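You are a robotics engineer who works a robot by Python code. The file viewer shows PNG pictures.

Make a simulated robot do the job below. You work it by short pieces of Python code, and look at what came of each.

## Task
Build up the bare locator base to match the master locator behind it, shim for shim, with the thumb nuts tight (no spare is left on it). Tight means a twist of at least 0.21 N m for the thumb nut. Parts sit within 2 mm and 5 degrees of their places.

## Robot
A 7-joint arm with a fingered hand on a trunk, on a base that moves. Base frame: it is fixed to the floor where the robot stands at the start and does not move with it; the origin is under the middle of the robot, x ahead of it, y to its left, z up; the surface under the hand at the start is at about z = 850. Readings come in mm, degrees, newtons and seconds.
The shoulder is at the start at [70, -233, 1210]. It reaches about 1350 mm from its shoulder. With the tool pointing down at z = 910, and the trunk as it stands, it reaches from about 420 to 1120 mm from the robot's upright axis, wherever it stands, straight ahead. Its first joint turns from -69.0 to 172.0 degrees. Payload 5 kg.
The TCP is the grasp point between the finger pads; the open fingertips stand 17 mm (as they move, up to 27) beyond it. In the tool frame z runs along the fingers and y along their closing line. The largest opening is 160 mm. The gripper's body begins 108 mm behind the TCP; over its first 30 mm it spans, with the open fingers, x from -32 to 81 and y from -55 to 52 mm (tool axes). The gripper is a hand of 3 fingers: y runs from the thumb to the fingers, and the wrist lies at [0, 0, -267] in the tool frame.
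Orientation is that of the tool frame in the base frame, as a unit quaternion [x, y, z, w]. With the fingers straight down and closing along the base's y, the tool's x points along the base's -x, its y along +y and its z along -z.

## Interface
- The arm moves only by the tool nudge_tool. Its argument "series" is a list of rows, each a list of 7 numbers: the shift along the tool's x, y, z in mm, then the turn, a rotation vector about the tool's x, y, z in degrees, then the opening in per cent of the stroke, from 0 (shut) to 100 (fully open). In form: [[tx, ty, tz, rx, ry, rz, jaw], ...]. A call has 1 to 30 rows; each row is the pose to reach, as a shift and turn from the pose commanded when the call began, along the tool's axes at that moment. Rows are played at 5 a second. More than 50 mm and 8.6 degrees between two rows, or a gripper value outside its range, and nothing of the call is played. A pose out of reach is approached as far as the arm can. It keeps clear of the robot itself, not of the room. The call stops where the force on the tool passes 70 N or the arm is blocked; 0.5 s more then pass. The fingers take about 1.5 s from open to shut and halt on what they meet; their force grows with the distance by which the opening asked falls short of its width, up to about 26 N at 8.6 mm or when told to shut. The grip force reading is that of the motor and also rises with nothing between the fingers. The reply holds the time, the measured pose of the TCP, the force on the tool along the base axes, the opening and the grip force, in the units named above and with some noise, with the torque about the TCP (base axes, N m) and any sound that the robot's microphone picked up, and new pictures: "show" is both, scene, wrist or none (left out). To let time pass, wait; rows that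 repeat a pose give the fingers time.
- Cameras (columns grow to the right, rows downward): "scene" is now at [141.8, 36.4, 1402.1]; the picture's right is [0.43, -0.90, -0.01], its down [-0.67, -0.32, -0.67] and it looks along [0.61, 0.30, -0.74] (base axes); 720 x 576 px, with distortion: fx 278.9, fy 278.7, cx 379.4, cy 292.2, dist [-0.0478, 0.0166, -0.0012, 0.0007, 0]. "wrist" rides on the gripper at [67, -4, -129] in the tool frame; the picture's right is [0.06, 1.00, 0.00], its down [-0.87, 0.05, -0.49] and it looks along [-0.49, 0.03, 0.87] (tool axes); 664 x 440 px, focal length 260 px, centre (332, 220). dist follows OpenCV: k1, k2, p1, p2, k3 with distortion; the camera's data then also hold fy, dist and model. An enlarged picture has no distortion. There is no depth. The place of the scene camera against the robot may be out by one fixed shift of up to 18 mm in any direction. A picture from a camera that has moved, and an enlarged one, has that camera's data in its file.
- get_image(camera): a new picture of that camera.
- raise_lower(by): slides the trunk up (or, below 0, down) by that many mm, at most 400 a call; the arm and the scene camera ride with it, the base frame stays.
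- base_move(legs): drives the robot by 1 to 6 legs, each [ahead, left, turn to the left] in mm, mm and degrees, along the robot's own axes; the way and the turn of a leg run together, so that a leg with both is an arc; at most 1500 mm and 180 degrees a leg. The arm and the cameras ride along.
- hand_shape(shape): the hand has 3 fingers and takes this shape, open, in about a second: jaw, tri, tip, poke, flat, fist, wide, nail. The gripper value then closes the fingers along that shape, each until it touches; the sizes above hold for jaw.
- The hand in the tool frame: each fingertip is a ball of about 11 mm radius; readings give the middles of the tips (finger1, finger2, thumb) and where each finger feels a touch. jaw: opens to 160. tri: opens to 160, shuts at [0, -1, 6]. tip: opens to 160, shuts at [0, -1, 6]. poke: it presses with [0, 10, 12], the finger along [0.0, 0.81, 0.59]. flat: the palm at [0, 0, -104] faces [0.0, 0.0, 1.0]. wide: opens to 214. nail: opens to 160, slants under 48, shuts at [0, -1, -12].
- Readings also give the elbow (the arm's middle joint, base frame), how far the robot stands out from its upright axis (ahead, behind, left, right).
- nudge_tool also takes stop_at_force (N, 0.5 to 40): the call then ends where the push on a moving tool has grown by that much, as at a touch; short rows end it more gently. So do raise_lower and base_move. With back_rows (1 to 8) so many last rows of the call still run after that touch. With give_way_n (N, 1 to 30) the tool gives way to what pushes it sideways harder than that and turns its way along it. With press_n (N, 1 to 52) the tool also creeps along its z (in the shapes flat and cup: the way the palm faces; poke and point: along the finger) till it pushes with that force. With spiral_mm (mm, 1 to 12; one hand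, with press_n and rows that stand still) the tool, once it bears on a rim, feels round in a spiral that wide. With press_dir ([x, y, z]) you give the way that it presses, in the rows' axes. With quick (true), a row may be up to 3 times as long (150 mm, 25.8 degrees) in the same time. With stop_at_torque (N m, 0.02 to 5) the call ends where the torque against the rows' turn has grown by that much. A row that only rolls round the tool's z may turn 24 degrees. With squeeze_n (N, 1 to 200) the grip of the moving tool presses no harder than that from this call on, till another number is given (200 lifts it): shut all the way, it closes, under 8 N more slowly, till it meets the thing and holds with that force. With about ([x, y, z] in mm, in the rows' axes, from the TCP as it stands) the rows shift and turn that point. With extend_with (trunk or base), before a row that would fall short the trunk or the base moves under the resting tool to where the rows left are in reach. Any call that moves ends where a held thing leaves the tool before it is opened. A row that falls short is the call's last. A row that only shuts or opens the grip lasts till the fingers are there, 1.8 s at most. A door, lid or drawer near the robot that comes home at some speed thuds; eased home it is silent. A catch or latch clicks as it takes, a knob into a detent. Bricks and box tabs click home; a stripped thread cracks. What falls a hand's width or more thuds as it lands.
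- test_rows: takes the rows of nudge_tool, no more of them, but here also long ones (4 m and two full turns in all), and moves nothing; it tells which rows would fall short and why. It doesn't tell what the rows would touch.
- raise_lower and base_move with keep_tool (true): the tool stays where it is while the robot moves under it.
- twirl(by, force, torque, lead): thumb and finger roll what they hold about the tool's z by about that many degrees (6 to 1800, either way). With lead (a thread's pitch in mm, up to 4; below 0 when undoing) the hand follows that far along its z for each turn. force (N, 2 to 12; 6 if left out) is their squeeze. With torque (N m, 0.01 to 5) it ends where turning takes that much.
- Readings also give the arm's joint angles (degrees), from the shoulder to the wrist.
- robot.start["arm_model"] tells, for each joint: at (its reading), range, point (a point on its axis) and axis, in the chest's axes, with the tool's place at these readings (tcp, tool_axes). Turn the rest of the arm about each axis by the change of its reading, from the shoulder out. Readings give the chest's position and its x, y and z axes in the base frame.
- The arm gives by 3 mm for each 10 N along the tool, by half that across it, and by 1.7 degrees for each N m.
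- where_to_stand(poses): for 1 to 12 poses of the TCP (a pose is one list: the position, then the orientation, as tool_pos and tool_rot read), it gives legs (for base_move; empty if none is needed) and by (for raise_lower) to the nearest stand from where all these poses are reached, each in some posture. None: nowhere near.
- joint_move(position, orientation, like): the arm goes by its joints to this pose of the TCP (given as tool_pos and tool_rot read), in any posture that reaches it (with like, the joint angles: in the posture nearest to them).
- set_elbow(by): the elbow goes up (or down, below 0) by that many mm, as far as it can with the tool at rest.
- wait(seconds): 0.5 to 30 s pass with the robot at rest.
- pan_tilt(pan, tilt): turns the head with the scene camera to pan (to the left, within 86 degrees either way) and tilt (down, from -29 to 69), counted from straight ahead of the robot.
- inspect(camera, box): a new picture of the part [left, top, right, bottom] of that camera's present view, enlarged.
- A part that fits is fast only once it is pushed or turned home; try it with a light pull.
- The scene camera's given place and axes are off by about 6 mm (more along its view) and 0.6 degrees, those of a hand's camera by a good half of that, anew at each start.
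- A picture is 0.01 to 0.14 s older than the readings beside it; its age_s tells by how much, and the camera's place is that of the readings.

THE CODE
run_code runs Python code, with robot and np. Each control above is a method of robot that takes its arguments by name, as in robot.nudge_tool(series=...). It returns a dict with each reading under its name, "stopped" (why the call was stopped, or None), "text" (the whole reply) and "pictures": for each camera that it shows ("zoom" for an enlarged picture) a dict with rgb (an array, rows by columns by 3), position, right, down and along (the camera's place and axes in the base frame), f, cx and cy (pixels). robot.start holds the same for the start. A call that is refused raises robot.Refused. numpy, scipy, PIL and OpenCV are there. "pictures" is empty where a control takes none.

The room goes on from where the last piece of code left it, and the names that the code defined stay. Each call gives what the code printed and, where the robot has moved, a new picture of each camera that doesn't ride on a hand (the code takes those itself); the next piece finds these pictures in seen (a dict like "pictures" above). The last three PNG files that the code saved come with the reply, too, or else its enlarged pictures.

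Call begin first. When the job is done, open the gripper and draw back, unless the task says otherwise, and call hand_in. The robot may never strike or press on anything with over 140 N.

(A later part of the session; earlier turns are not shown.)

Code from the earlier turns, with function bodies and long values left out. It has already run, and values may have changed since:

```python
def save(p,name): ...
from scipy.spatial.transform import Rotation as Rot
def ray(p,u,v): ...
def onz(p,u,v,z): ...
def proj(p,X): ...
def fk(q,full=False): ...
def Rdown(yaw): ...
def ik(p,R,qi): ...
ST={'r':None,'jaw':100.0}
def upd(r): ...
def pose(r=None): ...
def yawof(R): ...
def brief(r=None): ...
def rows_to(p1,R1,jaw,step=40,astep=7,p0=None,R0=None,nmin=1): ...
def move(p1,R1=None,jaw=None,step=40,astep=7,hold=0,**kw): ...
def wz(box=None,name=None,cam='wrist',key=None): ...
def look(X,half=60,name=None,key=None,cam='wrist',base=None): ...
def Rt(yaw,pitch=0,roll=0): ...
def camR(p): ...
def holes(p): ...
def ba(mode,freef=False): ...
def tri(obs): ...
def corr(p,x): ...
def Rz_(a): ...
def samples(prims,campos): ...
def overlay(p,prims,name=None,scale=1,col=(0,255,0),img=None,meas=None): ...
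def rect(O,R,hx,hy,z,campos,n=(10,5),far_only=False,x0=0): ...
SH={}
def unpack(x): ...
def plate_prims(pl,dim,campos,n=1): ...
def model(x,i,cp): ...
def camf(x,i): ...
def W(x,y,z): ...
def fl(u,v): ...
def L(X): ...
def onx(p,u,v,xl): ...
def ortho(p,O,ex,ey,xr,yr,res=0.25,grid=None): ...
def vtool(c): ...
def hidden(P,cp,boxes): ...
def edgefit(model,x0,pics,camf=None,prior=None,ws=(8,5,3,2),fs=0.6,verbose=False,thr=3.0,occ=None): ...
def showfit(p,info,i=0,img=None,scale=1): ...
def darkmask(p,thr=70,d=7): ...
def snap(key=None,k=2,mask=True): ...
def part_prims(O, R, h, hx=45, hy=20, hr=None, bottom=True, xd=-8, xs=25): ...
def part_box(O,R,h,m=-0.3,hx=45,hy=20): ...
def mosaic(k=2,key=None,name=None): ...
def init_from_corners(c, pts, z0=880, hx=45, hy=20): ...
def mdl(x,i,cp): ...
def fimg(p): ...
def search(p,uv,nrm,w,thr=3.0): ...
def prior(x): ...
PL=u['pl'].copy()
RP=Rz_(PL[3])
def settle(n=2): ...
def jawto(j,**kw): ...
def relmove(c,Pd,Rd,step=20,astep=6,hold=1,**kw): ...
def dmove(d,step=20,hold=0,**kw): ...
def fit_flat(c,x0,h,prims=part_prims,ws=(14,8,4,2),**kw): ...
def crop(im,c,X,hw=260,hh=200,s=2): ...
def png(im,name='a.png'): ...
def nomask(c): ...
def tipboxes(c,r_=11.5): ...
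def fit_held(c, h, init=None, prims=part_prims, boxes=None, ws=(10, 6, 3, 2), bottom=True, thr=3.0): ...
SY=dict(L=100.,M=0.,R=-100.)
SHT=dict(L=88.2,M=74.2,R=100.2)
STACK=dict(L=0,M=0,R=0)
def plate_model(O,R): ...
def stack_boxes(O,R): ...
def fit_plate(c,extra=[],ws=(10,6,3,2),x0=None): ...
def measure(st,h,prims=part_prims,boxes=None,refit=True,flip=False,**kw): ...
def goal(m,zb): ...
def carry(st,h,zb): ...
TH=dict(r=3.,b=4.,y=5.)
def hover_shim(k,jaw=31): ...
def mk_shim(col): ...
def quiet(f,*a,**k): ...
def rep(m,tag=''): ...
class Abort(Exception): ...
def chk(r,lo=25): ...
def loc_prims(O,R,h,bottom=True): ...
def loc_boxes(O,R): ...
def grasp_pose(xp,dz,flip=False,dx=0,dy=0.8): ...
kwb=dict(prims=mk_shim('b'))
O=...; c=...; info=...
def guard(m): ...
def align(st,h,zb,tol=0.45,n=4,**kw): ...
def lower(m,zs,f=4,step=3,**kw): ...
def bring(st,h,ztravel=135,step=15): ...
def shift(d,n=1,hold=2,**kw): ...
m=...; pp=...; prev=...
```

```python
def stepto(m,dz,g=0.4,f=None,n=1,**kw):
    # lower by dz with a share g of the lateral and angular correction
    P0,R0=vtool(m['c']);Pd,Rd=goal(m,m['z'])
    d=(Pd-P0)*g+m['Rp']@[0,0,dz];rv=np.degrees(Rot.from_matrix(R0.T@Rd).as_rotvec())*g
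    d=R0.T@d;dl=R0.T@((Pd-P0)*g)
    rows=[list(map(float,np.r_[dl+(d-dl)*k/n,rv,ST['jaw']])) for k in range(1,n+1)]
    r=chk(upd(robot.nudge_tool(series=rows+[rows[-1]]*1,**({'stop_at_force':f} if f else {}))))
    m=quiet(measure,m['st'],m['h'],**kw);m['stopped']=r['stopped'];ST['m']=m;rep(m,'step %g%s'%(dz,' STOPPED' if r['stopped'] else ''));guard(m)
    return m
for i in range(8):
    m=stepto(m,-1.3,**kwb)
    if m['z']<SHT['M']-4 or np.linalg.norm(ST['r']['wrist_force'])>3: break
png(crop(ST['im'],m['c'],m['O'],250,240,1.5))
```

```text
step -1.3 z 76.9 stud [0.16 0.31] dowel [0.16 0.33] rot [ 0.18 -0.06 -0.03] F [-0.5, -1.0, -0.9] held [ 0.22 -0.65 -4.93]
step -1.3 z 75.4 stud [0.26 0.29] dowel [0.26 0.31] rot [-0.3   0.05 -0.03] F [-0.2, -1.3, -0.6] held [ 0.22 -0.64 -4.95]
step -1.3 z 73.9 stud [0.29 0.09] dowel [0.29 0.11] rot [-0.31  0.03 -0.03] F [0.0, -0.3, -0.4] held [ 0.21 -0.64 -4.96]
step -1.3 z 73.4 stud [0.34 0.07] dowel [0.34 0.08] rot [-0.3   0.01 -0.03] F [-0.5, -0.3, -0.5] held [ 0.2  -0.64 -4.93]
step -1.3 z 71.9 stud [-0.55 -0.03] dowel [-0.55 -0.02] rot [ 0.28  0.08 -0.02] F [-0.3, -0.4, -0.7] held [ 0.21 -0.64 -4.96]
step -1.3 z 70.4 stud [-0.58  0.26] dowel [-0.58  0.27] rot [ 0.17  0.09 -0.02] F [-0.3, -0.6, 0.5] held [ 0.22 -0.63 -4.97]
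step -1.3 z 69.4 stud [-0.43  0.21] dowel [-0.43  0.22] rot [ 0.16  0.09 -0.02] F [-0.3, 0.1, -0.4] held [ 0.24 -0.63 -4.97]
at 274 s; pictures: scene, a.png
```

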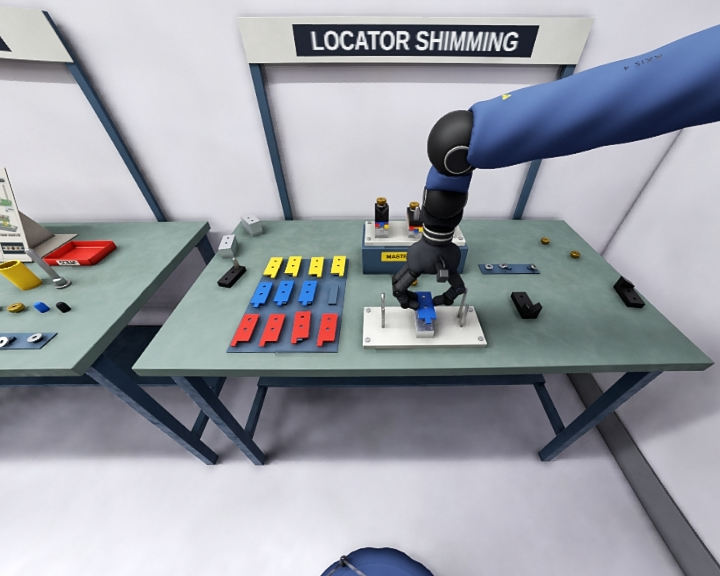

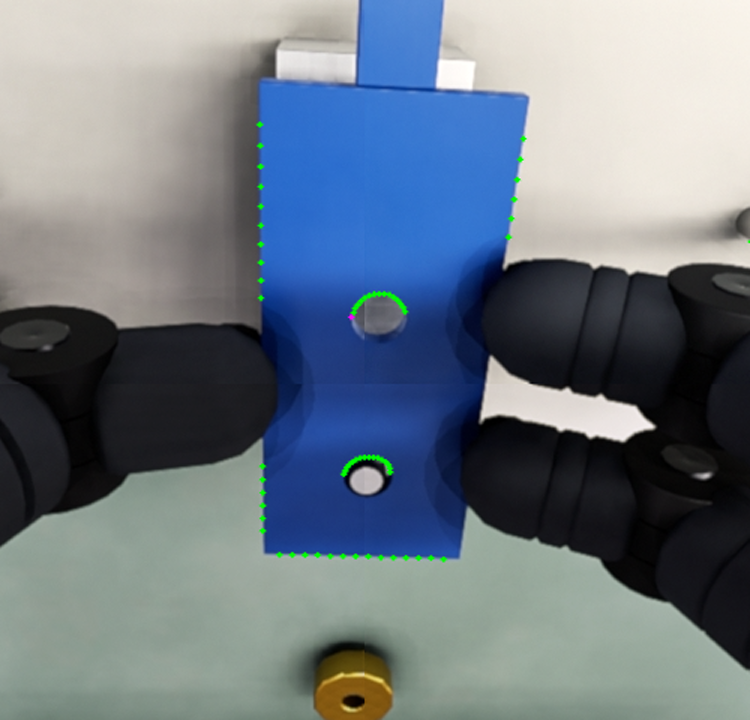

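```python
while m['z']>STACK['M']+1.5:
    m=stepto(m,-min(4,m['z']-STACK['M']-0.7),n=2,**kwb)
    if np.linalg.norm(ST['r']['wrist_force'])>4: break
png(ST['im'])
```

```text
step -4 z 64.5 stud [0.09 0.32] dowel [0.09 0.31] rot [-0.42  0.17  0.02] F [-0.4, -0.8, -0.3] held [ 0.33 -0.61 -5.02]
step -4 z 61.1 stud [0.05 0.1 ] dowel [0.05 0.11] rot [-0.28  0.16 -0.02] F [-0.5, -0.1, -0.3] held [ 0.28 -0.64 -4.96]
step -4 z 56.8 stud [0.79 0.53] dowel [0.79 0.52] rot [ 0.23 -0.29  0.03] F [-0.7, 0.0, -0.3] held [ 0.3  -0.63 -4.99]
step -4 z 53.1 stud [ 0.36 -0.48] dowel [ 0.36 -0.49] rot [ 0.28 -0.32  0.02] F [-0.2, 0.0, -0.3] held [ 0.32 -0.63 -5.01]
step -4 z 49.5 stud [-0.5  -0.42] dowel [-0.5  -0.44] rot [-0.18 -0.31  0.03] F [0.4, -0.4, -0.3] held [ 0.34 -0.63 -5.09]
step -4 z 44.9 stud [-0.49 -0.44] dowel [-0.49 -0.46] rot [-0.15  0.24  0.03] F [-1.1, 0.6, -0.3] held [ 0.37 -0.63 -5.04]
step -4 z 40.7 stud [-0.56 -0.37] dowel [-0.56 -0.38] rot [-0.05  0.13  0.02] F [0.4, -0.7, -0.1] held [ 0.43 -0.64 -5.07]
step -4 z 37.4 stud [0.34 0.27] dowel [0.34 0.24] rot [0.   0.2  0.06] F [-0.2, 0.2, -0.8] held [ 0.47 -0.66 -5.12]
step -4 z 32.8 stud [-0.3   0.36] dowel [-0.3   0.35] rot [ 0.05 -0.25  0.02] F [0.1, 0.0, -0.2] held [ 0.48 -0.67 -5.16]
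step -4 z 30.1 stud [0.26 0.47] dowel [0.26 0.34] rot [ 0.37 -0.01  0.23] F [-0.2, 0.8, -0.3] held [ 0.81 -0.76 -5.73]
step -3.3613 z 26.7 stud [-0.27 -0.27] dowel [-0.27 -0.34] rot [-0.1  -0.42  0.11] F [-2.0, -0.1, 3.8] held [ 0.51 -0.69 -5.45]
at 282 s; pictures: scene, a.png
```

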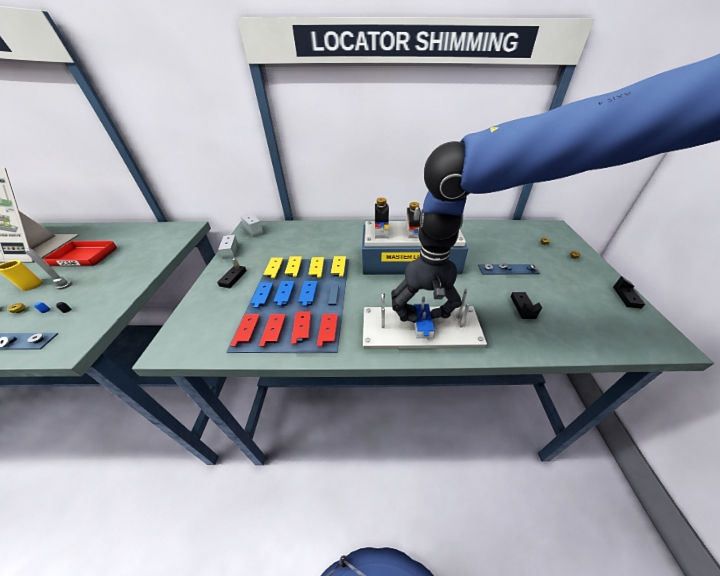

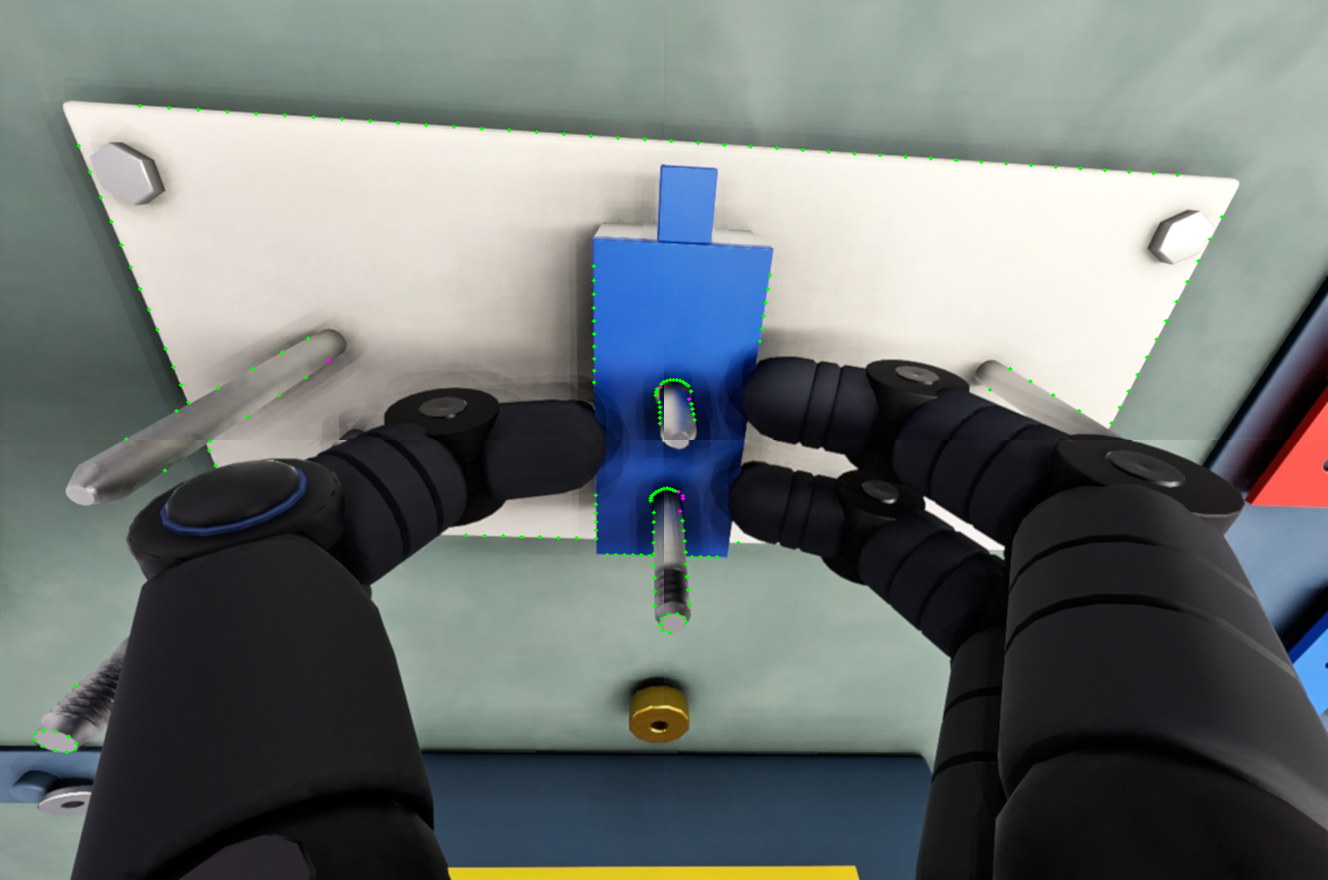

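```python
jawto(25);brief();shift([0,0,30],n=6,hold=0,stop_at_force=5);shift([0,0,80],n=4,hold=1);STACK['M']=30
c=snap();png(crop(c['rgb'],c,W(0,0,30),250,200,1.5),'a.png')
def to_shim(k,jaw=26,ztop=None):
    h=TH[k[0]];pr=mk_shim(k[0]);ztop=ztop or -(h+0.5)
    c,xp,info=hover_shim(k,jaw)
    relmove(c,*grasp_pose(xp,9,dy=-0.3),step=6,hold=2);c=snap();xp,info=fit_flat(c,xp,h,pr,ws=(10,6,3,2))
    r=relmove(c,*grasp_pose(xp,ztop+1,dy=-0.3),step=2,hold=2,stop_at_force=2.5)
    for it in range(4):
        c=snap();xp,info=quiet(fit_flat,c,xp,h,pr,ws=(10,6,3,2));P,R=vtool(c);t=R.T@(xp[:3]-P)
        print('part in tool',t,round(xp[3]-yawof(R),2),ST['r']['wrist_force'],ST['r'].get('touch'),info['n'],info['med'])
        if r['stopped'] or (abs(t[2]-ztop)<0.45 and abs(t[1]+.3)<1.2): break
        d=(t-[0,-0.3,ztop])*[.5,.5,.8];r=upd(robot.nudge_tool(series=[list(map(float,np.r_[d,0,0,0,jaw]))]*3,stop_at_force=2.5))
    ST['held']=(t,R.T@Rz_(xp[3]));ST['im']=crop(showfit(c,info),c,xp[:3],330,240,1.5)
    return c,xp
c,xp=to_shim('y3');png(ST['im'],'b.png')
```

```text
t=284 pos [412.8 144.2 890.9] yaw 10.4 z-axis [-0.012, 0.023, -1.0] F [0.5, 0.9, -0.7] open 39.7 gf 0.1 stop None
part [607.66 494.42 870.06  13.93] med [0.09] n [98] inl 98
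t=291 pos [603.5 497.6 896.7] yaw 13.8 z-axis [0.004, -0.002, -1.0] F [1.2, 1.2, 0.4] open 40.5 gf 0.1 stop None
[[15.0, 31.1, -12.1], [-14.3, 30.8, -12.1], [-0.2, -33.0, -12.9]]
part [606.38 494.85 868.81  13.96] med [0.07] n [52] inl 52
part in tool [-0.13 -0.26 -4.47] -0.33 [-0.1, 0.6, -0.5] None [51] [0.06]
part in tool [ 0.34 -0.08 -5.16] -0.33 [0.2, -0.4, -0.5] None [51] [0.05]
at 296 s; pictures: scene, a.png, b.png
```

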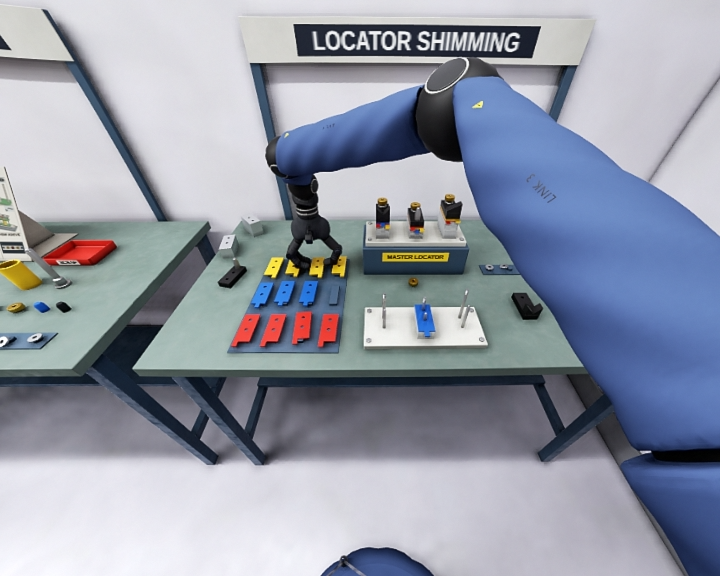

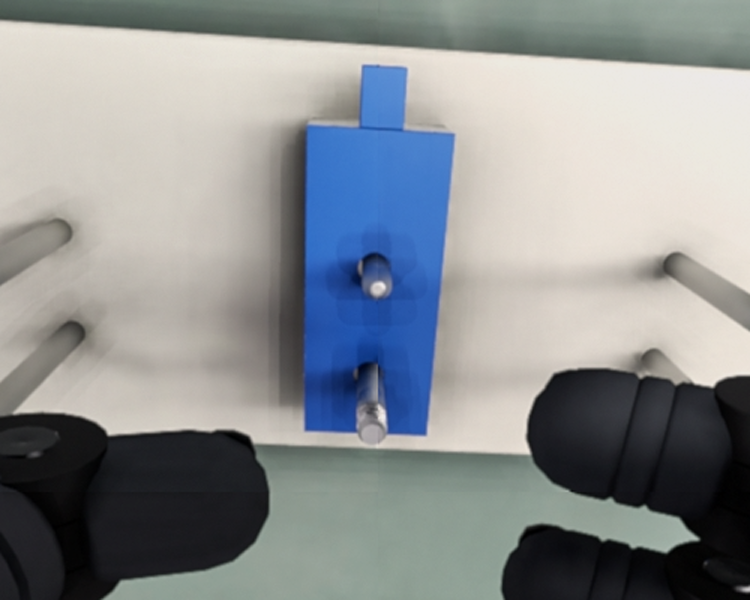

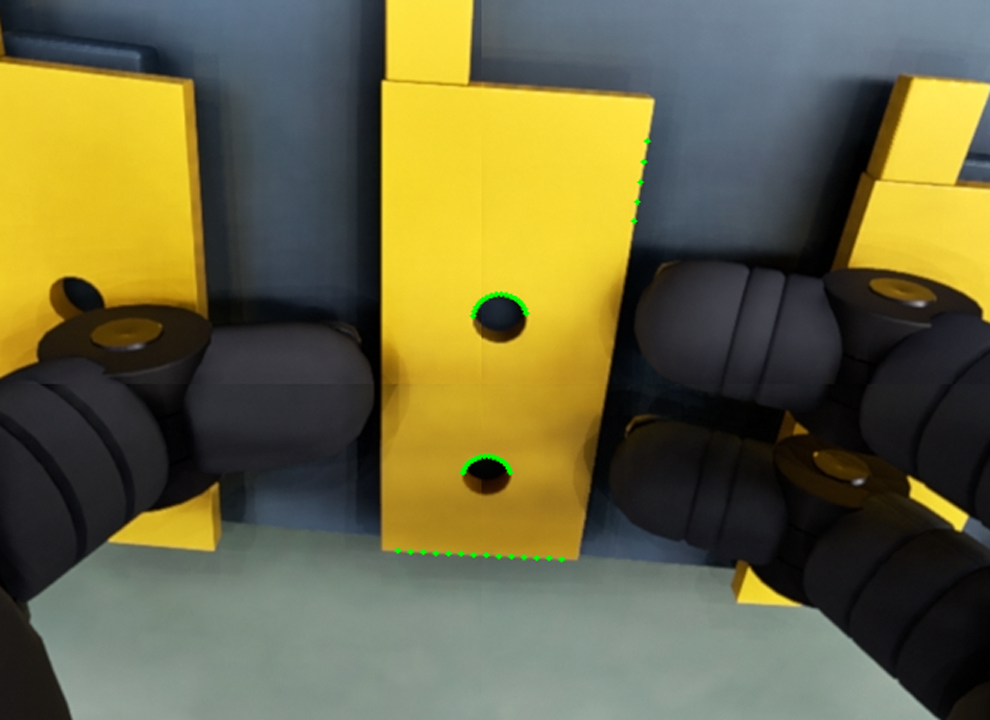

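```python
def grip_shim(k,sq=5):
    h=TH[k[0]];kw=dict(prims=mk_shim(k[0]))
    ST['jaw']=0;r=upd(robot.nudge_tool(series=[[0,0,0,0,0,0,0]]*5,squeeze_n=sq));print('shut',r['opening'],r['gripper_force'],r['wrist_force'],r.get('touch'))
    r=chk(shift([0,0,5],n=2));c=snap();O,Rr,info=fit_held(c,h,ws=(14,8,4,2),**kw);t1=ST['held']
    chk(upd(robot.wait(seconds=4)));shift([6,0,0],hold=0);shift([-6,0,0],hold=0);r=chk(upd(robot.wait(seconds=3)));c=snap();O,Rr,info=fit_held(c,h,**kw);print(r['opening'],r.get('touch'))
    ST['im']=crop(showfit(c,info),c,O,330,240,1.5)
    return np.linalg.norm(t1[0]-ST['held'][0])
xq,info=fit_flat(nomask(c),xp,5,mk_shim('y'),ws=(3,2));P,R=vtool(c);print(R.T@(xq[:3]-P))
print(grip_shim('y3'));png(ST['im'])
```

```text
part [608.75 495.51 867.89  13.8 ] med [0.08] n [98] inl 97
[ 0.27 -0.09 -5.04]
shut 31.4 4.9 [0.7, 0.1, -0.3] [[14.6, 18.9, -1.8], [-15.5, 19.4, -2.7], [0.6, -21.2, -2.2]]
held [ 0.38 -0.56 -4.7 ] rot [-0.54  0.2  -0.1 ] med [0.05] n [68] inl 68 sd [0.05 0.01 0.09 0.2  0.07 0.03]
held [ 0.39 -0.34 -4.75] rot [-0.12  0.19 -0.14] med [0.06] n [68] inl 67 sd [0.05 0.01 0.09 0.2  0.07 0.03]
31.0 [[14.4, 19.2, -2.2], [-15.6, 18.3, -2.1], [-0.2, -20.8, -1.8]]
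0.23352104321096834
at 307 s; pictures: scene, a.png
```

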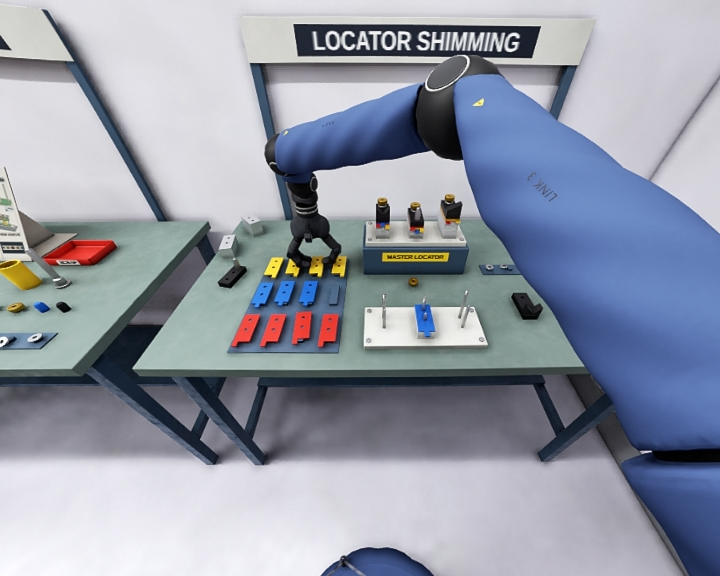

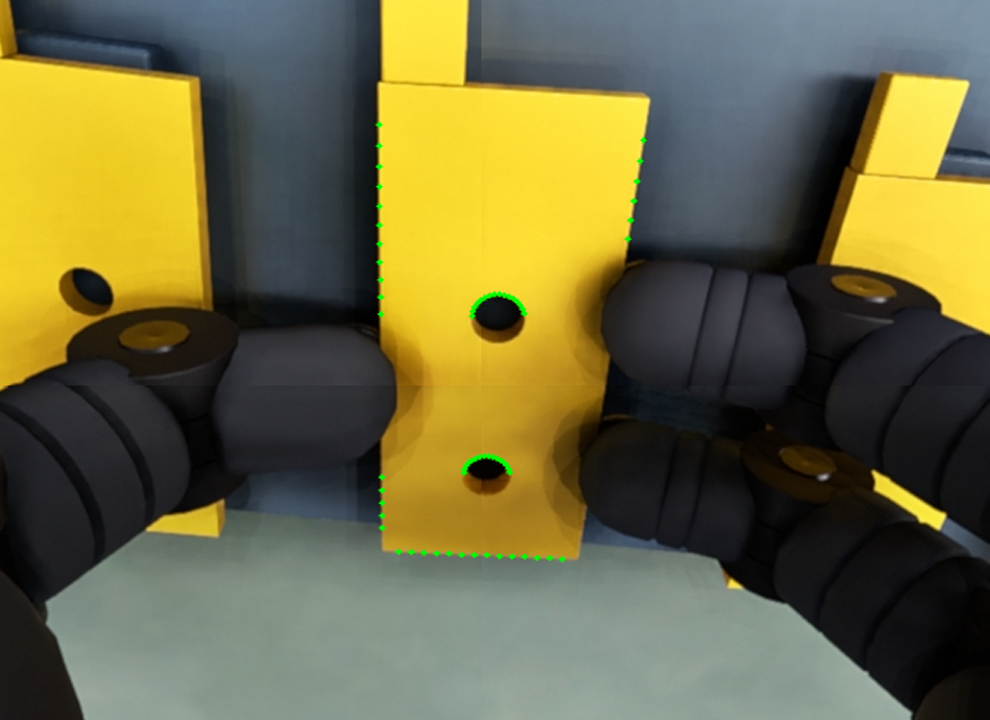

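```python
def thread_down(st,h,big=4,flim=4,**kw):
    top=SHT[st];m=quiet(measure,st,h,**kw);rep(m,'start');guard(m)
    m=stepto(m,top+4.5-m['z'],g=1.0,n=2,**kw)
    for i in range(7):
        if m['err']<0.55 and i>0 and m['z']<top+3.5: break
        m=stepto(m,np.clip(top+2.5-m['z'],-1.2,0.5),g=0.5,**kw)
    if m['err']>1.0: raise Abort('not aligned')
    for i in range(12):
        m=stepto(m,-1.3,**kw)
        if np.linalg.norm(np.array(ST['r']['wrist_force'])-ST['F0'])>flim: raise Abort('force at the stud top')
        if m['z']<top-3: break
    for i in range(40):
        if m['z']<STACK[st]+1.6: break
        m=stepto(m,-min(big,m['z']-STACK[st]-0.7),n=2,**kw)
        if m['z']>STACK[st]+2.5 and np.linalg.norm(np.array(ST['r']['wrist_force'])-ST['F0'])>flim+1: raise Abort('force on the way down')
    return m
def place_shim(k,st,zt=114):
    h=TH[k[0]];kw=dict(prims=mk_shim(k[0]));ST['F0']=np.array([0,0,-.3])
    shift([0,0,24],n=3,hold=0);p=L(pose()[0]);chk(move(W(min(p[0],110),p[1],p[2]),step=12))
    bring(st,h,zt,12)
    m=thread_down(st,h,**kw)
    jawto(25);shift([0,0,30],n=6,hold=0,stop_at_force=5);shift([0,0,max(20,135-L(pose()[0])[2])],n=4,hold=1);STACK[st]+=h
    c=snap();ST['im2']=crop(c['rgb'],c,W(0,SY[st],STACK[st]),250,200,1.5)
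place_shim('y3','M');png(ST['im2'])
```

```text
start z 84.8 stud [-1.2   0.08] dowel [-1.2   0.13] rot [-0.11  0.14 -0.09] F [-0.3, 0.1, 0.1] held [ 0.29 -0.31 -4.55]
step -6.05584 z 78.6 stud [0.02 0.84] dowel [0.02 0.89] rot [-0.05 -0.27 -0.09] F [0.5, -0.1, -1.0] held [ 0.29 -0.31 -4.55]
step -1.2 z 77.2 stud [-0.11 -0.29] dowel [-0.11 -0.23] rot [-0.02 -0.27 -0.09] F [0.6, 0.2, 0.3] held [ 0.29 -0.31 -4.57]
step -1.3 z 76.1 stud [-0.18 -0.31] dowel [-0.17 -0.25] rot [-0.06  0.29 -0.12] F [-0.2, 0.1, 0.5] held [ 0.29 -0.32 -4.56]
step -1.3 z 74.5 stud [-0.15 -0.16] dowel [-0.15 -0.4 ] rot [ 0.06 -0.15  0.42] F [0.6, -0.3, -0.4] held [ 0.28 -0.32 -4.55]
step -1.3 z 73.9 stud [ 0.44 -0.3 ] dowel [ 0.44 -0.24] rot [ 0.11 -0.1  -0.1 ] F [-0.1, 0.2, -1.5] held [ 0.29 -0.32 -4.55]
step -1.3 z 72.4 stud [0.54 0.78] dowel [0.54 0.84] rot [ 0.03 -0.07 -0.1 ] F [0.2, -0.7, -0.8] held [ 0.29 -0.32 -4.56]
step -1.3 z 70.8 stud [ 0.53 -0.37] dowel [ 0.53 -0.31] rot [ 0.07 -0.09 -0.09] F [0.3, 0.6, 0.0] held [ 0.28 -0.32 -4.53]
step -4 z 67.3 stud [-0.68 -0.26] dowel [-0.68 -0.22] rot [ 0.1  -0.11 -0.08] F [-0.7, -0.9, -0.6] held [ 0.31 -0.31 -4.56]
step -4 z 63.1 stud [-0.28  0.8 ] dowel [-0.28  0.88] rot [ 0.12 -0.17 -0.13] F [-0.4, 0.1, -1.0] held [ 0.3  -0.34 -4.53]
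step -4 z 58.8 stud [-0.17  0.47] dowel [-0.17  0.35] rot [0.12 0.25 0.21] F [0.7, 0.4, 0.1] held [ 0.31 -0.3  -4.54]
step -4 z 54.7 stud [0.01 0.21] dowel [0.01 0.1 ] rot [0.04 0.19 0.21] F [-0.9, 0.3, -0.4] held [ 0.35 -0.3  -4.56]
step -4 z 51.0 stud [ 0.53 -0.6 ] dowel [ 0.53 -0.71] rot [-0.03  0.14  0.18] F [0.1, -0.6, -0.1] held [ 0.37 -0.27 -4.54]
step -4 z 46.5 stud [0.39 0.46] dowel [0.39 0.36] rot [-0.02  0.18  0.17] F [0.1, 0.3, -0.5] held [ 0.35 -0.27 -4.53]
step -4 z 42.9 stud [-0.19 -0.32] dowel [-0.19 -0.25] rot [-0.21  0.   -0.13] F [-0.3, 0.0, -0.5] held [ 0.43 -0.25 -4.61]
step -4 z 38.8 stud [ 0.02 -0.51] dowel [ 0.02 -0.44] rot [-0.25 -0.03 -0.11] F [-0.3, 0.7, -0.9] held [ 0.5  -0.24 -4.66]
step -4 z 34.6 stud [-0.02 -0.53] dowel [-0.02 -0.46] rot [-0.27 -0.03 -0.12] F [0.3, -0.2, -1.6] held [ 0.5  -0.24 -4.66]
step -3.89472 z 31.0 stud [-0.1  -0.46] dowel [-0.1  -0.38] rot [-0.46 -0.21 -0.13] F [-0.6, 0.2, -0.5] held [ 0.5  -0.23 -4.68]
at 336 s; pictures: scene, a.png
```

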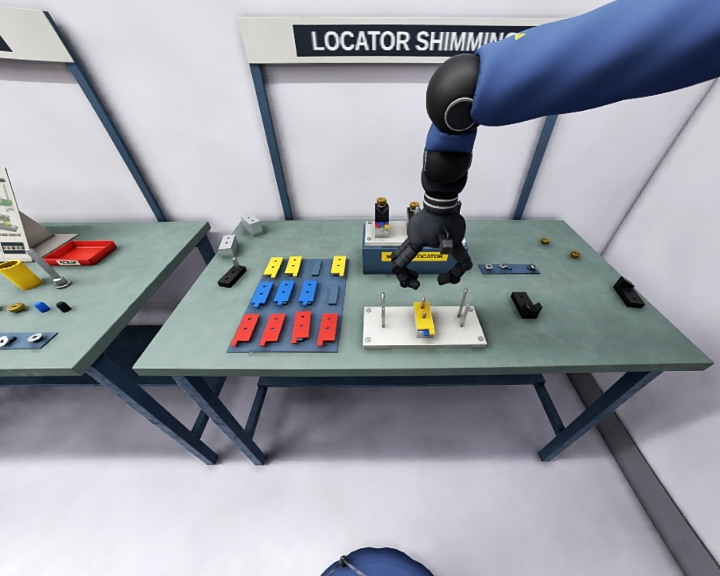

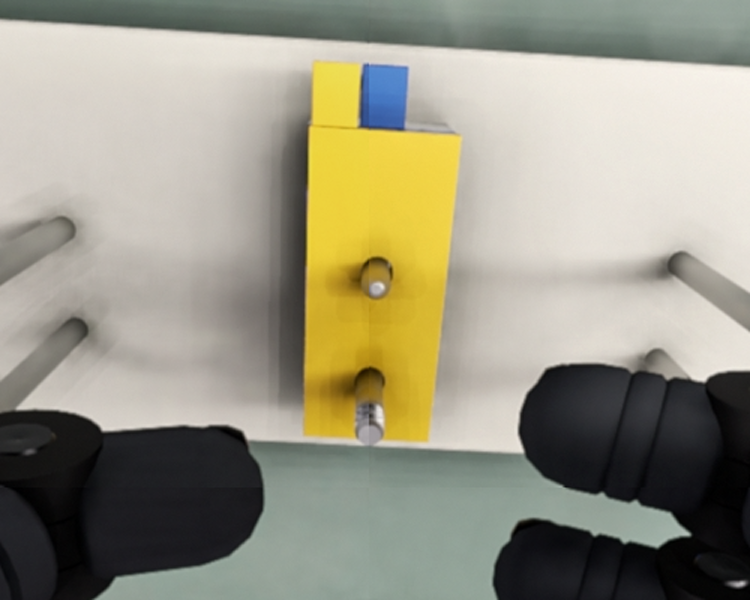

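```python
def to_shim(k,jaw=26,ztop=None):
    h=TH[k[0]];pr=mk_shim(k[0]);ztop=ztop or -(h+0.5)
    c,xp,info=hover_shim(k,jaw)
    if (abs(info['e'][0])<.6).sum()<75: raise Abort('poor fit')
    relmove(c,*grasp_pose(xp,9,dy=-0.3),step=6,hold=2);c=snap();xp,info=fit_flat(c,xp,h,pr,ws=(10,6,3,2))
    r=relmove(c,*grasp_pose(xp,ztop+1,dy=-0.3),step=2,hold=2,stop_at_force=2.5)
    for it in range(6):
        c=snap();xp,info=quiet(fit_flat,c,xp,h,pr,ws=(10,6,3));xp,info=quiet(fit_flat,nomask(c),xp,h,pr,ws=(2,2));P,R=vtool(c);t=R.T@(xp[:3]-P)
        print('part in tool',t,round(xp[3]-yawof(R),2),ST['r']['wrist_force'],ST['r'].get('touch'),info['n'],info['med'])
        if r['stopped'] or (abs(t[2]-ztop)<0.4 and abs(t[1]+.3)<1.2) or it==5: break
        d=(t-[0,-0.3,ztop])*[.5,.5,.8];r=upd(robot.nudge_tool(series=[list(map(float,np.r_[d,0,0,0,jaw]))]*3,stop_at_force=2.5))
    ST['held']=(t,R.T@Rz_(xp[3]));ST['im']=crop(showfit(c,info),c,xp[:3],330,240,1.5)
    return c,xp
c,xp=to_shim('r4',ztop=-3.8);print(grip_shim('r4'));png(ST['im'])
```

```text
part [362.67 378.84 866.92  10.59] med [0.04] n [98] inl 98
t=339 pos [363.4 381.3 893.3] yaw 10.9 z-axis [0.004, 0.002, -1.0] F [-0.7, -0.5, -0.5] open 40.5 gf 0.0 stop None
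[[15.4, 32.8, -11.8], [-15.6, 32.1, -10.4], [-0.4, -33.5, -13.2]]
part [365.41 378.83 867.22  10.64] med [0.16] n [56] inl 56
part in tool [-0.2  -0.2  -1.95] -0.08 [-0.4, 0.0, 0.5] None [98] [0.2]
part in tool [-0.29  0.09 -3.65] -0.09 [-0.2, 0.8, -0.2] None [98] [0.13]
shut 30.6 4.5 [0.4, -1.0, 0.7] [[15.5, 19.8, -1.3], [-14.3, 19.1, -1.2], [-0.1, -20.9, -2.1]]
held [-0.31 -0.62 -3.01] rot [-0.53 -0.21 -0.08] med [0.06] n [67] inl 67 sd [0.05 0.01 0.09 0.21 0.07 0.04]
held [-0.3  -0.62 -3.03] rot [-0.5  -0.21 -0.07] med [0.08] n [67] inl 67 sd [0.05 0.01 0.09 0.21 0.07 0.04]
30.4 [[14.5, 18.9, -0.5], [-15.6, 19.5, -0.7], [-0.5, -20.9, -0.6]]
0.022286630895053807
at 354 s; pictures: scene, a.png
```

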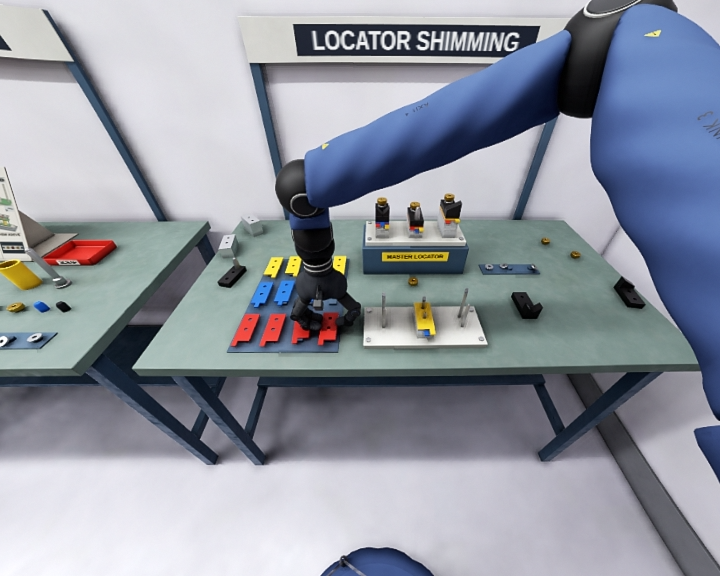

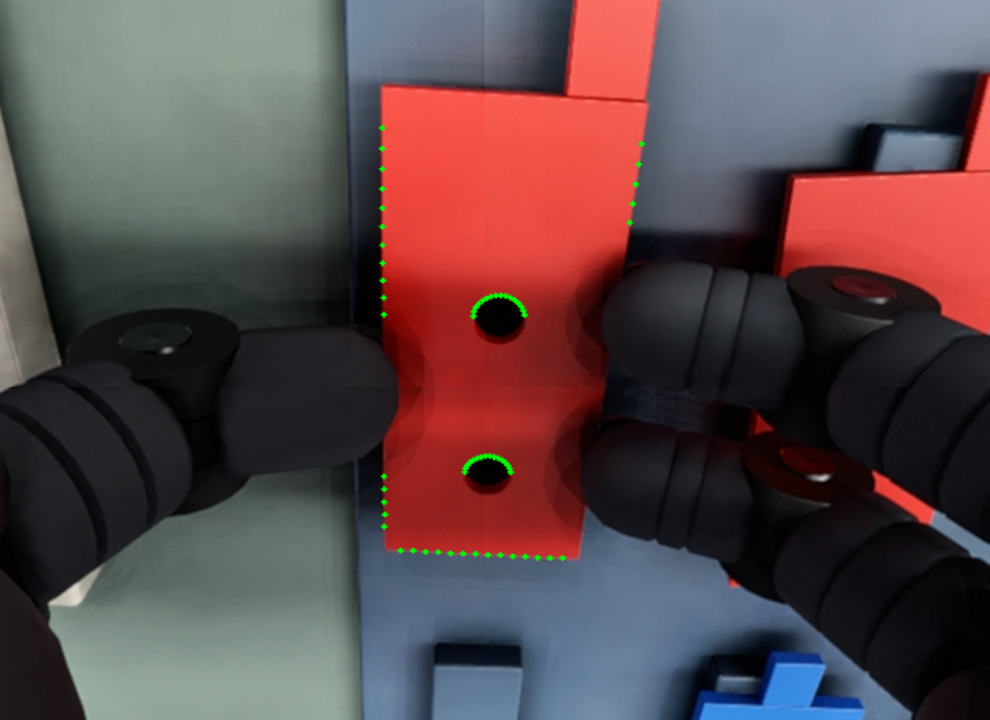

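```python
place_shim('r4','M');png(ST['im2']);print(STACK)
```

```text
start z 83.4 stud [0.37 0.86] dowel [0.37 0.77] rot [-0.01  0.28  0.15] F [-0.2, 0.5, -0.3] held [-0.31 -0.66 -2.94]
step -4.73006 z 78.8 stud [-0.9   0.13] dowel [-0.9   0.31] rot [-0.   -0.12 -0.31] F [-0.2, 1.0, 0.1] held [-0.31 -0.65 -2.98]
step -1.2 z 77.5 stud [ 0.28 -0.12] dowel [ 0.28 -0.2 ] rot [ 0.05 -0.11  0.14] F [-0.2, 0.6, -1.0] held [-0.32 -0.65 -2.97]
step -1.3 z 77.1 stud [0.3  0.02] dowel [ 0.3  -0.08] rot [-0.01 -0.08  0.17] F [0.4, 0.5, -0.6] held [-0.35 -0.64 -2.96]
step -1.3 z 75.5 stud [ 0.54 -0.07] dowel [ 0.54 -0.16] rot [-0.1   0.03  0.16] F [-0.3, 0.6, -0.2] held [-0.41 -0.63 -2.94]
step -1.3 z 73.5 stud [0.62 0.38] dowel [0.62 0.57] rot [ 0.01  0.08 -0.32] F [0.0, 0.0, 0.2] held [-0.43 -0.64 -2.91]
step -1.3 z 73.1 stud [0.47 0.24] dowel [0.47 0.42] rot [ 0.04  0.04 -0.32] F [0.1, -0.9, -0.3] held [-0.42 -0.64 -2.9 ]
step -1.3 z 71.7 stud [-0.61  0.41] dowel [-0.61  0.32] rot [0.09 0.06 0.15] F [1.1, 0.3, -0.5] held [-0.4  -0.64 -2.91]
step -1.3 z 70.2 stud [-0.38  0.33] dowel [-0.38  0.24] rot [0.1  0.1  0.16] F [-0.1, 0.3, -0.6] held [-0.43 -0.65 -2.88]
step -4 z 65.6 stud [-0.16  0.28] dowel [-0.16  0.19] rot [0.12 0.07 0.15] F [-0.2, -0.2, 0.0] held [-0.44 -0.66 -2.82]
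step -4 z 61.8 stud [-0.23  0.43] dowel [-0.23  0.62] rot [-0.29  0.03 -0.32] F [-0.2, -0.2, -1.0] held [-0.42 -0.65 -2.84]
step -4 z 57.4 stud [-0.24 -0.63] dowel [-0.24 -0.45] rot [-0.37  0.11 -0.31] F [-0.9, 0.0, 0.0] held [-0.37 -0.63 -2.88]
step -4 z 53.7 stud [-0.41 -0.31] dowel [-0.41 -0.37] rot [0.21 0.12 0.11] F [0.4, -0.2, -0.1] held [-0.37 -0.66 -2.81]
step -4 z 49.9 stud [-0.16  0.36] dowel [-0.16  0.28] rot [-0.35 -0.31  0.13] F [0.1, -1.0, -0.4] held [-0.35 -0.66 -2.84]
step -4 z 45.3 stud [-0.27  0.32] dowel [-0.27  0.22] rot [-0.17 -0.38  0.18] F [0.4, 0.7, -0.3] held [-0.25 -0.64 -2.93]
step -4 z 41.9 stud [-0.33  0.26] dowel [-0.33  0.14] rot [0.46 0.11 0.2 ] F [0.0, -1.4, -0.8] held [-0.2  -0.65 -2.93]
step -4 z 37.7 stud [-0.13  0.15] dowel [-0.13  0.33] rot [-0.05  0.2  -0.31] F [0.2, 0.3, 0.2] held [-0.19 -0.64 -2.94]
step -1.98109 z 35.7 stud [-0.34  0.1 ] dowel [-0.34  0.03] rot [-0.02 -0.37  0.13] F [-0.2, -1.9, -0.2] held [-0.2  -0.66 -2.94]
{'L': 0, 'M': 38.0, 'R': 0}
at 379 s; pictures: scene, a.png
```

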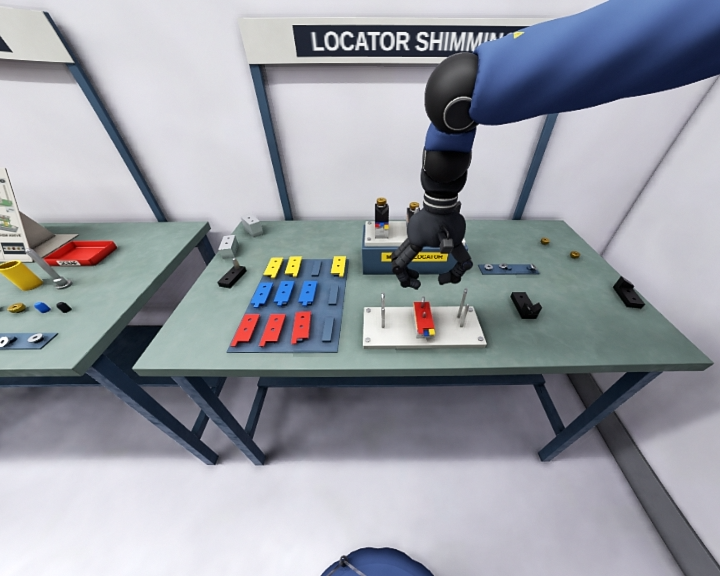

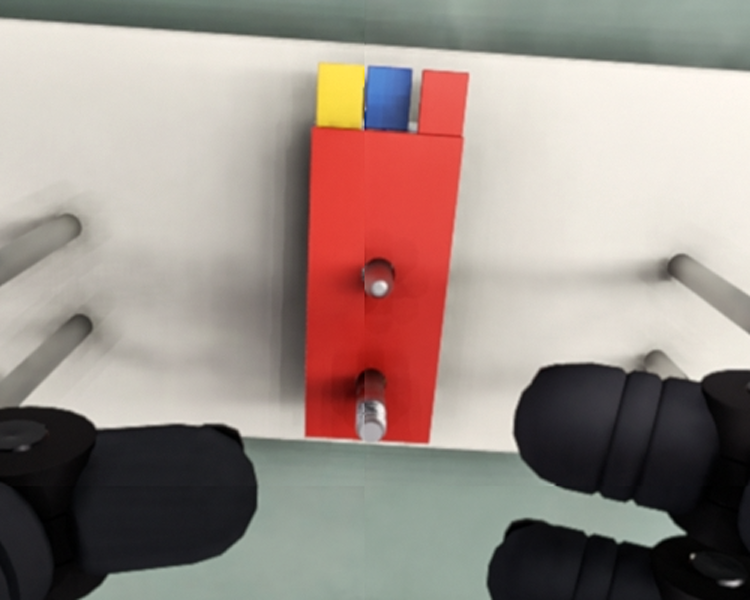

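```python
upd(robot.hand_shape(shape='jaw'));ST['jaw']=100
move(W(0,0,200),Rt(10.6))
r=upd(robot.base_move(legs=[[0,640,0],[150,0,0]]));print(r['stopped'],r['robot x, y, heading']);brief()
move(W(230,620,190),Rt(10.6),hold=2);brief();print(ST['r']['joint angles'])
c=snap('left0');png(c['rgb'])
```

```text
None [-199.1, 801.3, 8.5]
t=385 pos [ 458.7  787.6 1068.5] yaw 9.5 z-axis [-0.002, 0.002, -1.0] F [-1.0, 0.8, 0.2] open 160.2 gf 0.1 stop None
t=387 pos [ 526.5  793.4 1054.9] yaw 10.3 z-axis [0.0, -0.004, -1.0] F [0.7, -0.2, -0.2] open 160.2 gf 0.0 stop None
[129.2, 27.7, -119.4, 109.3, -70.2, 28.8, 75.9]
at 387 s; pictures: scene, a.png
```

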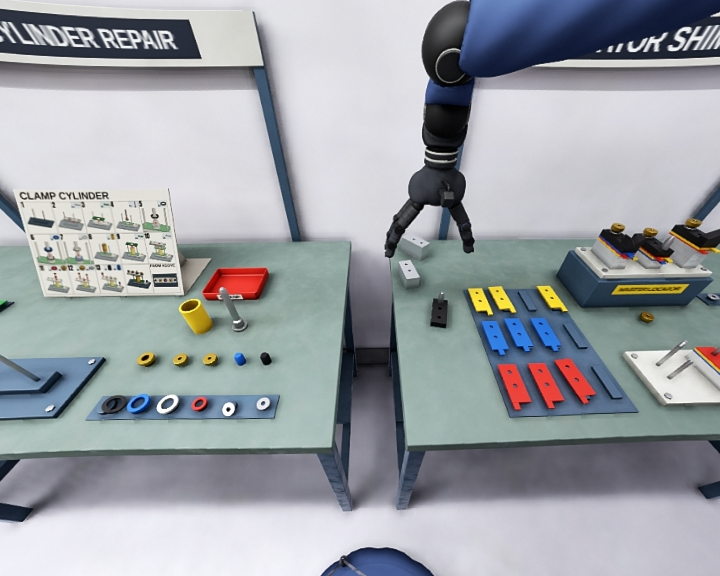

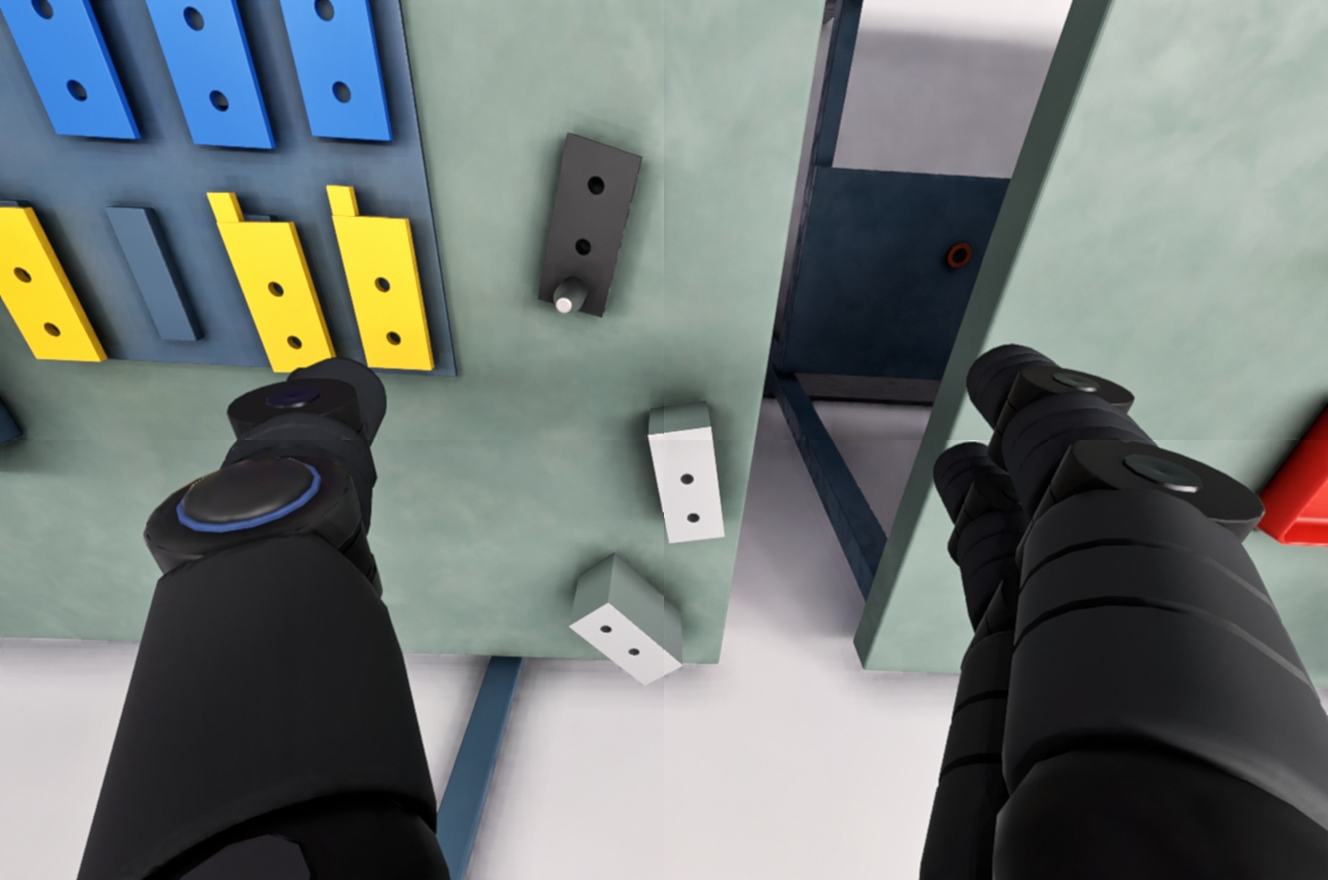

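```python
def init_fit(c,pts,z0,h,prims=part_prims,**kw):
    x,e=init_from_corners(c,pts,z0);x,info=quiet(fit_flat,nomask(c),x,h,prims,ws=(4,2,2),**kw)
    print('local',L(x[:3]),'yaw %.1f'%(x[3]-PL[3]),'height %.1f'%(x[2]-850.7),info['med'],info['n']);return x
xr2=init_fit(c,[(649,435),(669,543),(724,537),(711,427),(687,479),(693,518)],890,40)
xr3=init_fit(c,[(682,664),(609,603),(570,627),(645,685),(634,652),(606,629)],906,56)
xpin=init_fit(c,[(602,317),(642,157),(568,133),(538,298),(583,247),(596,185)],869,18,loc_prims,thr=1.5)
for k in ('y1','y2','b1'):
    x,info=quiet(fit_flat,c,SH[k],TH[k[0]],mk_shim(k[0]),ws=(20,12,6,3,2));print(k,x-SH[k],info['med'],info['n'])
def approach(x,h,dz,flip=False,dx=0,prims=part_prims,jaw=38,hover=50,**kw):
    Pg,Rg=grasp_pose(x,hover,flip,dx);P,R=pose();zt=max(P[2],Pg[2])
    move([Pg[0],Pg[1],zt],Rg,jaw=jaw,step=35);move(Pg,Rg,step=25,hold=3)
    c=snap();x,info=fit_flat(nomask(c),x,h,prims,ws=(18,10,5,3,2),**kw)
    if (abs(info['e'][0])<.8).sum()<55: png(showfit(c,info));raise Abort('poor fit')
    relmove(c,*grasp_pose(x,dz+8,flip,dx),step=8,stop_at_force=5);c=snap();x,info=fit_flat(nomask(c),x,h,prims,ws=(8,5,3,2),**kw)
    r=relmove(c,*grasp_pose(x,dz,flip,dx),step=4,stop_at_force=3)
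    c=snap();x,info=fit_flat(nomask(c),x,h,prims,ws=(8,5,3,2),**kw);P,R=vtool(c);ST['held']=(R.T@(x[:3]-P),R.T@Rz_(x[3]));print('part in tool',ST['held'][0],round(x[3]-yawof(R),2),ST['r']['wrist_force'])
    ST['im']=crop(showfit(c,info),c,x[:3],330,240,1.5);return x
xr2=approach(xr2,40,-5);png(ST['im'])
```

```text
local [367.86 640.92  24.47] yaw 12.0 height 40.5 [0.09] [88]
local [508.19 603.31  40.42] yaw 221.9 height 56.5 [0.14] [88]
local [211.75 572.34   3.77] yaw 166.3 height 19.8 [0.36] [100]
y1 [ 0.36  0.84 -0.74  0.03] [0.15] [94]
y2 [ 0.33  1.03 -0.7  -0.03] [0.13] [82]
b1 [ 0.6   0.42 -1.43  0.07] [0.05] [74]
part [656.84 841.   891.99  22.72] med [0.08] n [88] inl 88
part [656.96 841.27 890.15  22.65] med [0.08] n [88] inl 88
part [657.03 841.7  892.02  22.57] med [0.06] n [88] inl 88
part in tool [-0.11  0.44 -4.79] -0.07 [-0.5, -0.4, -0.5]
at 393 s; pictures: scene, a.png
```

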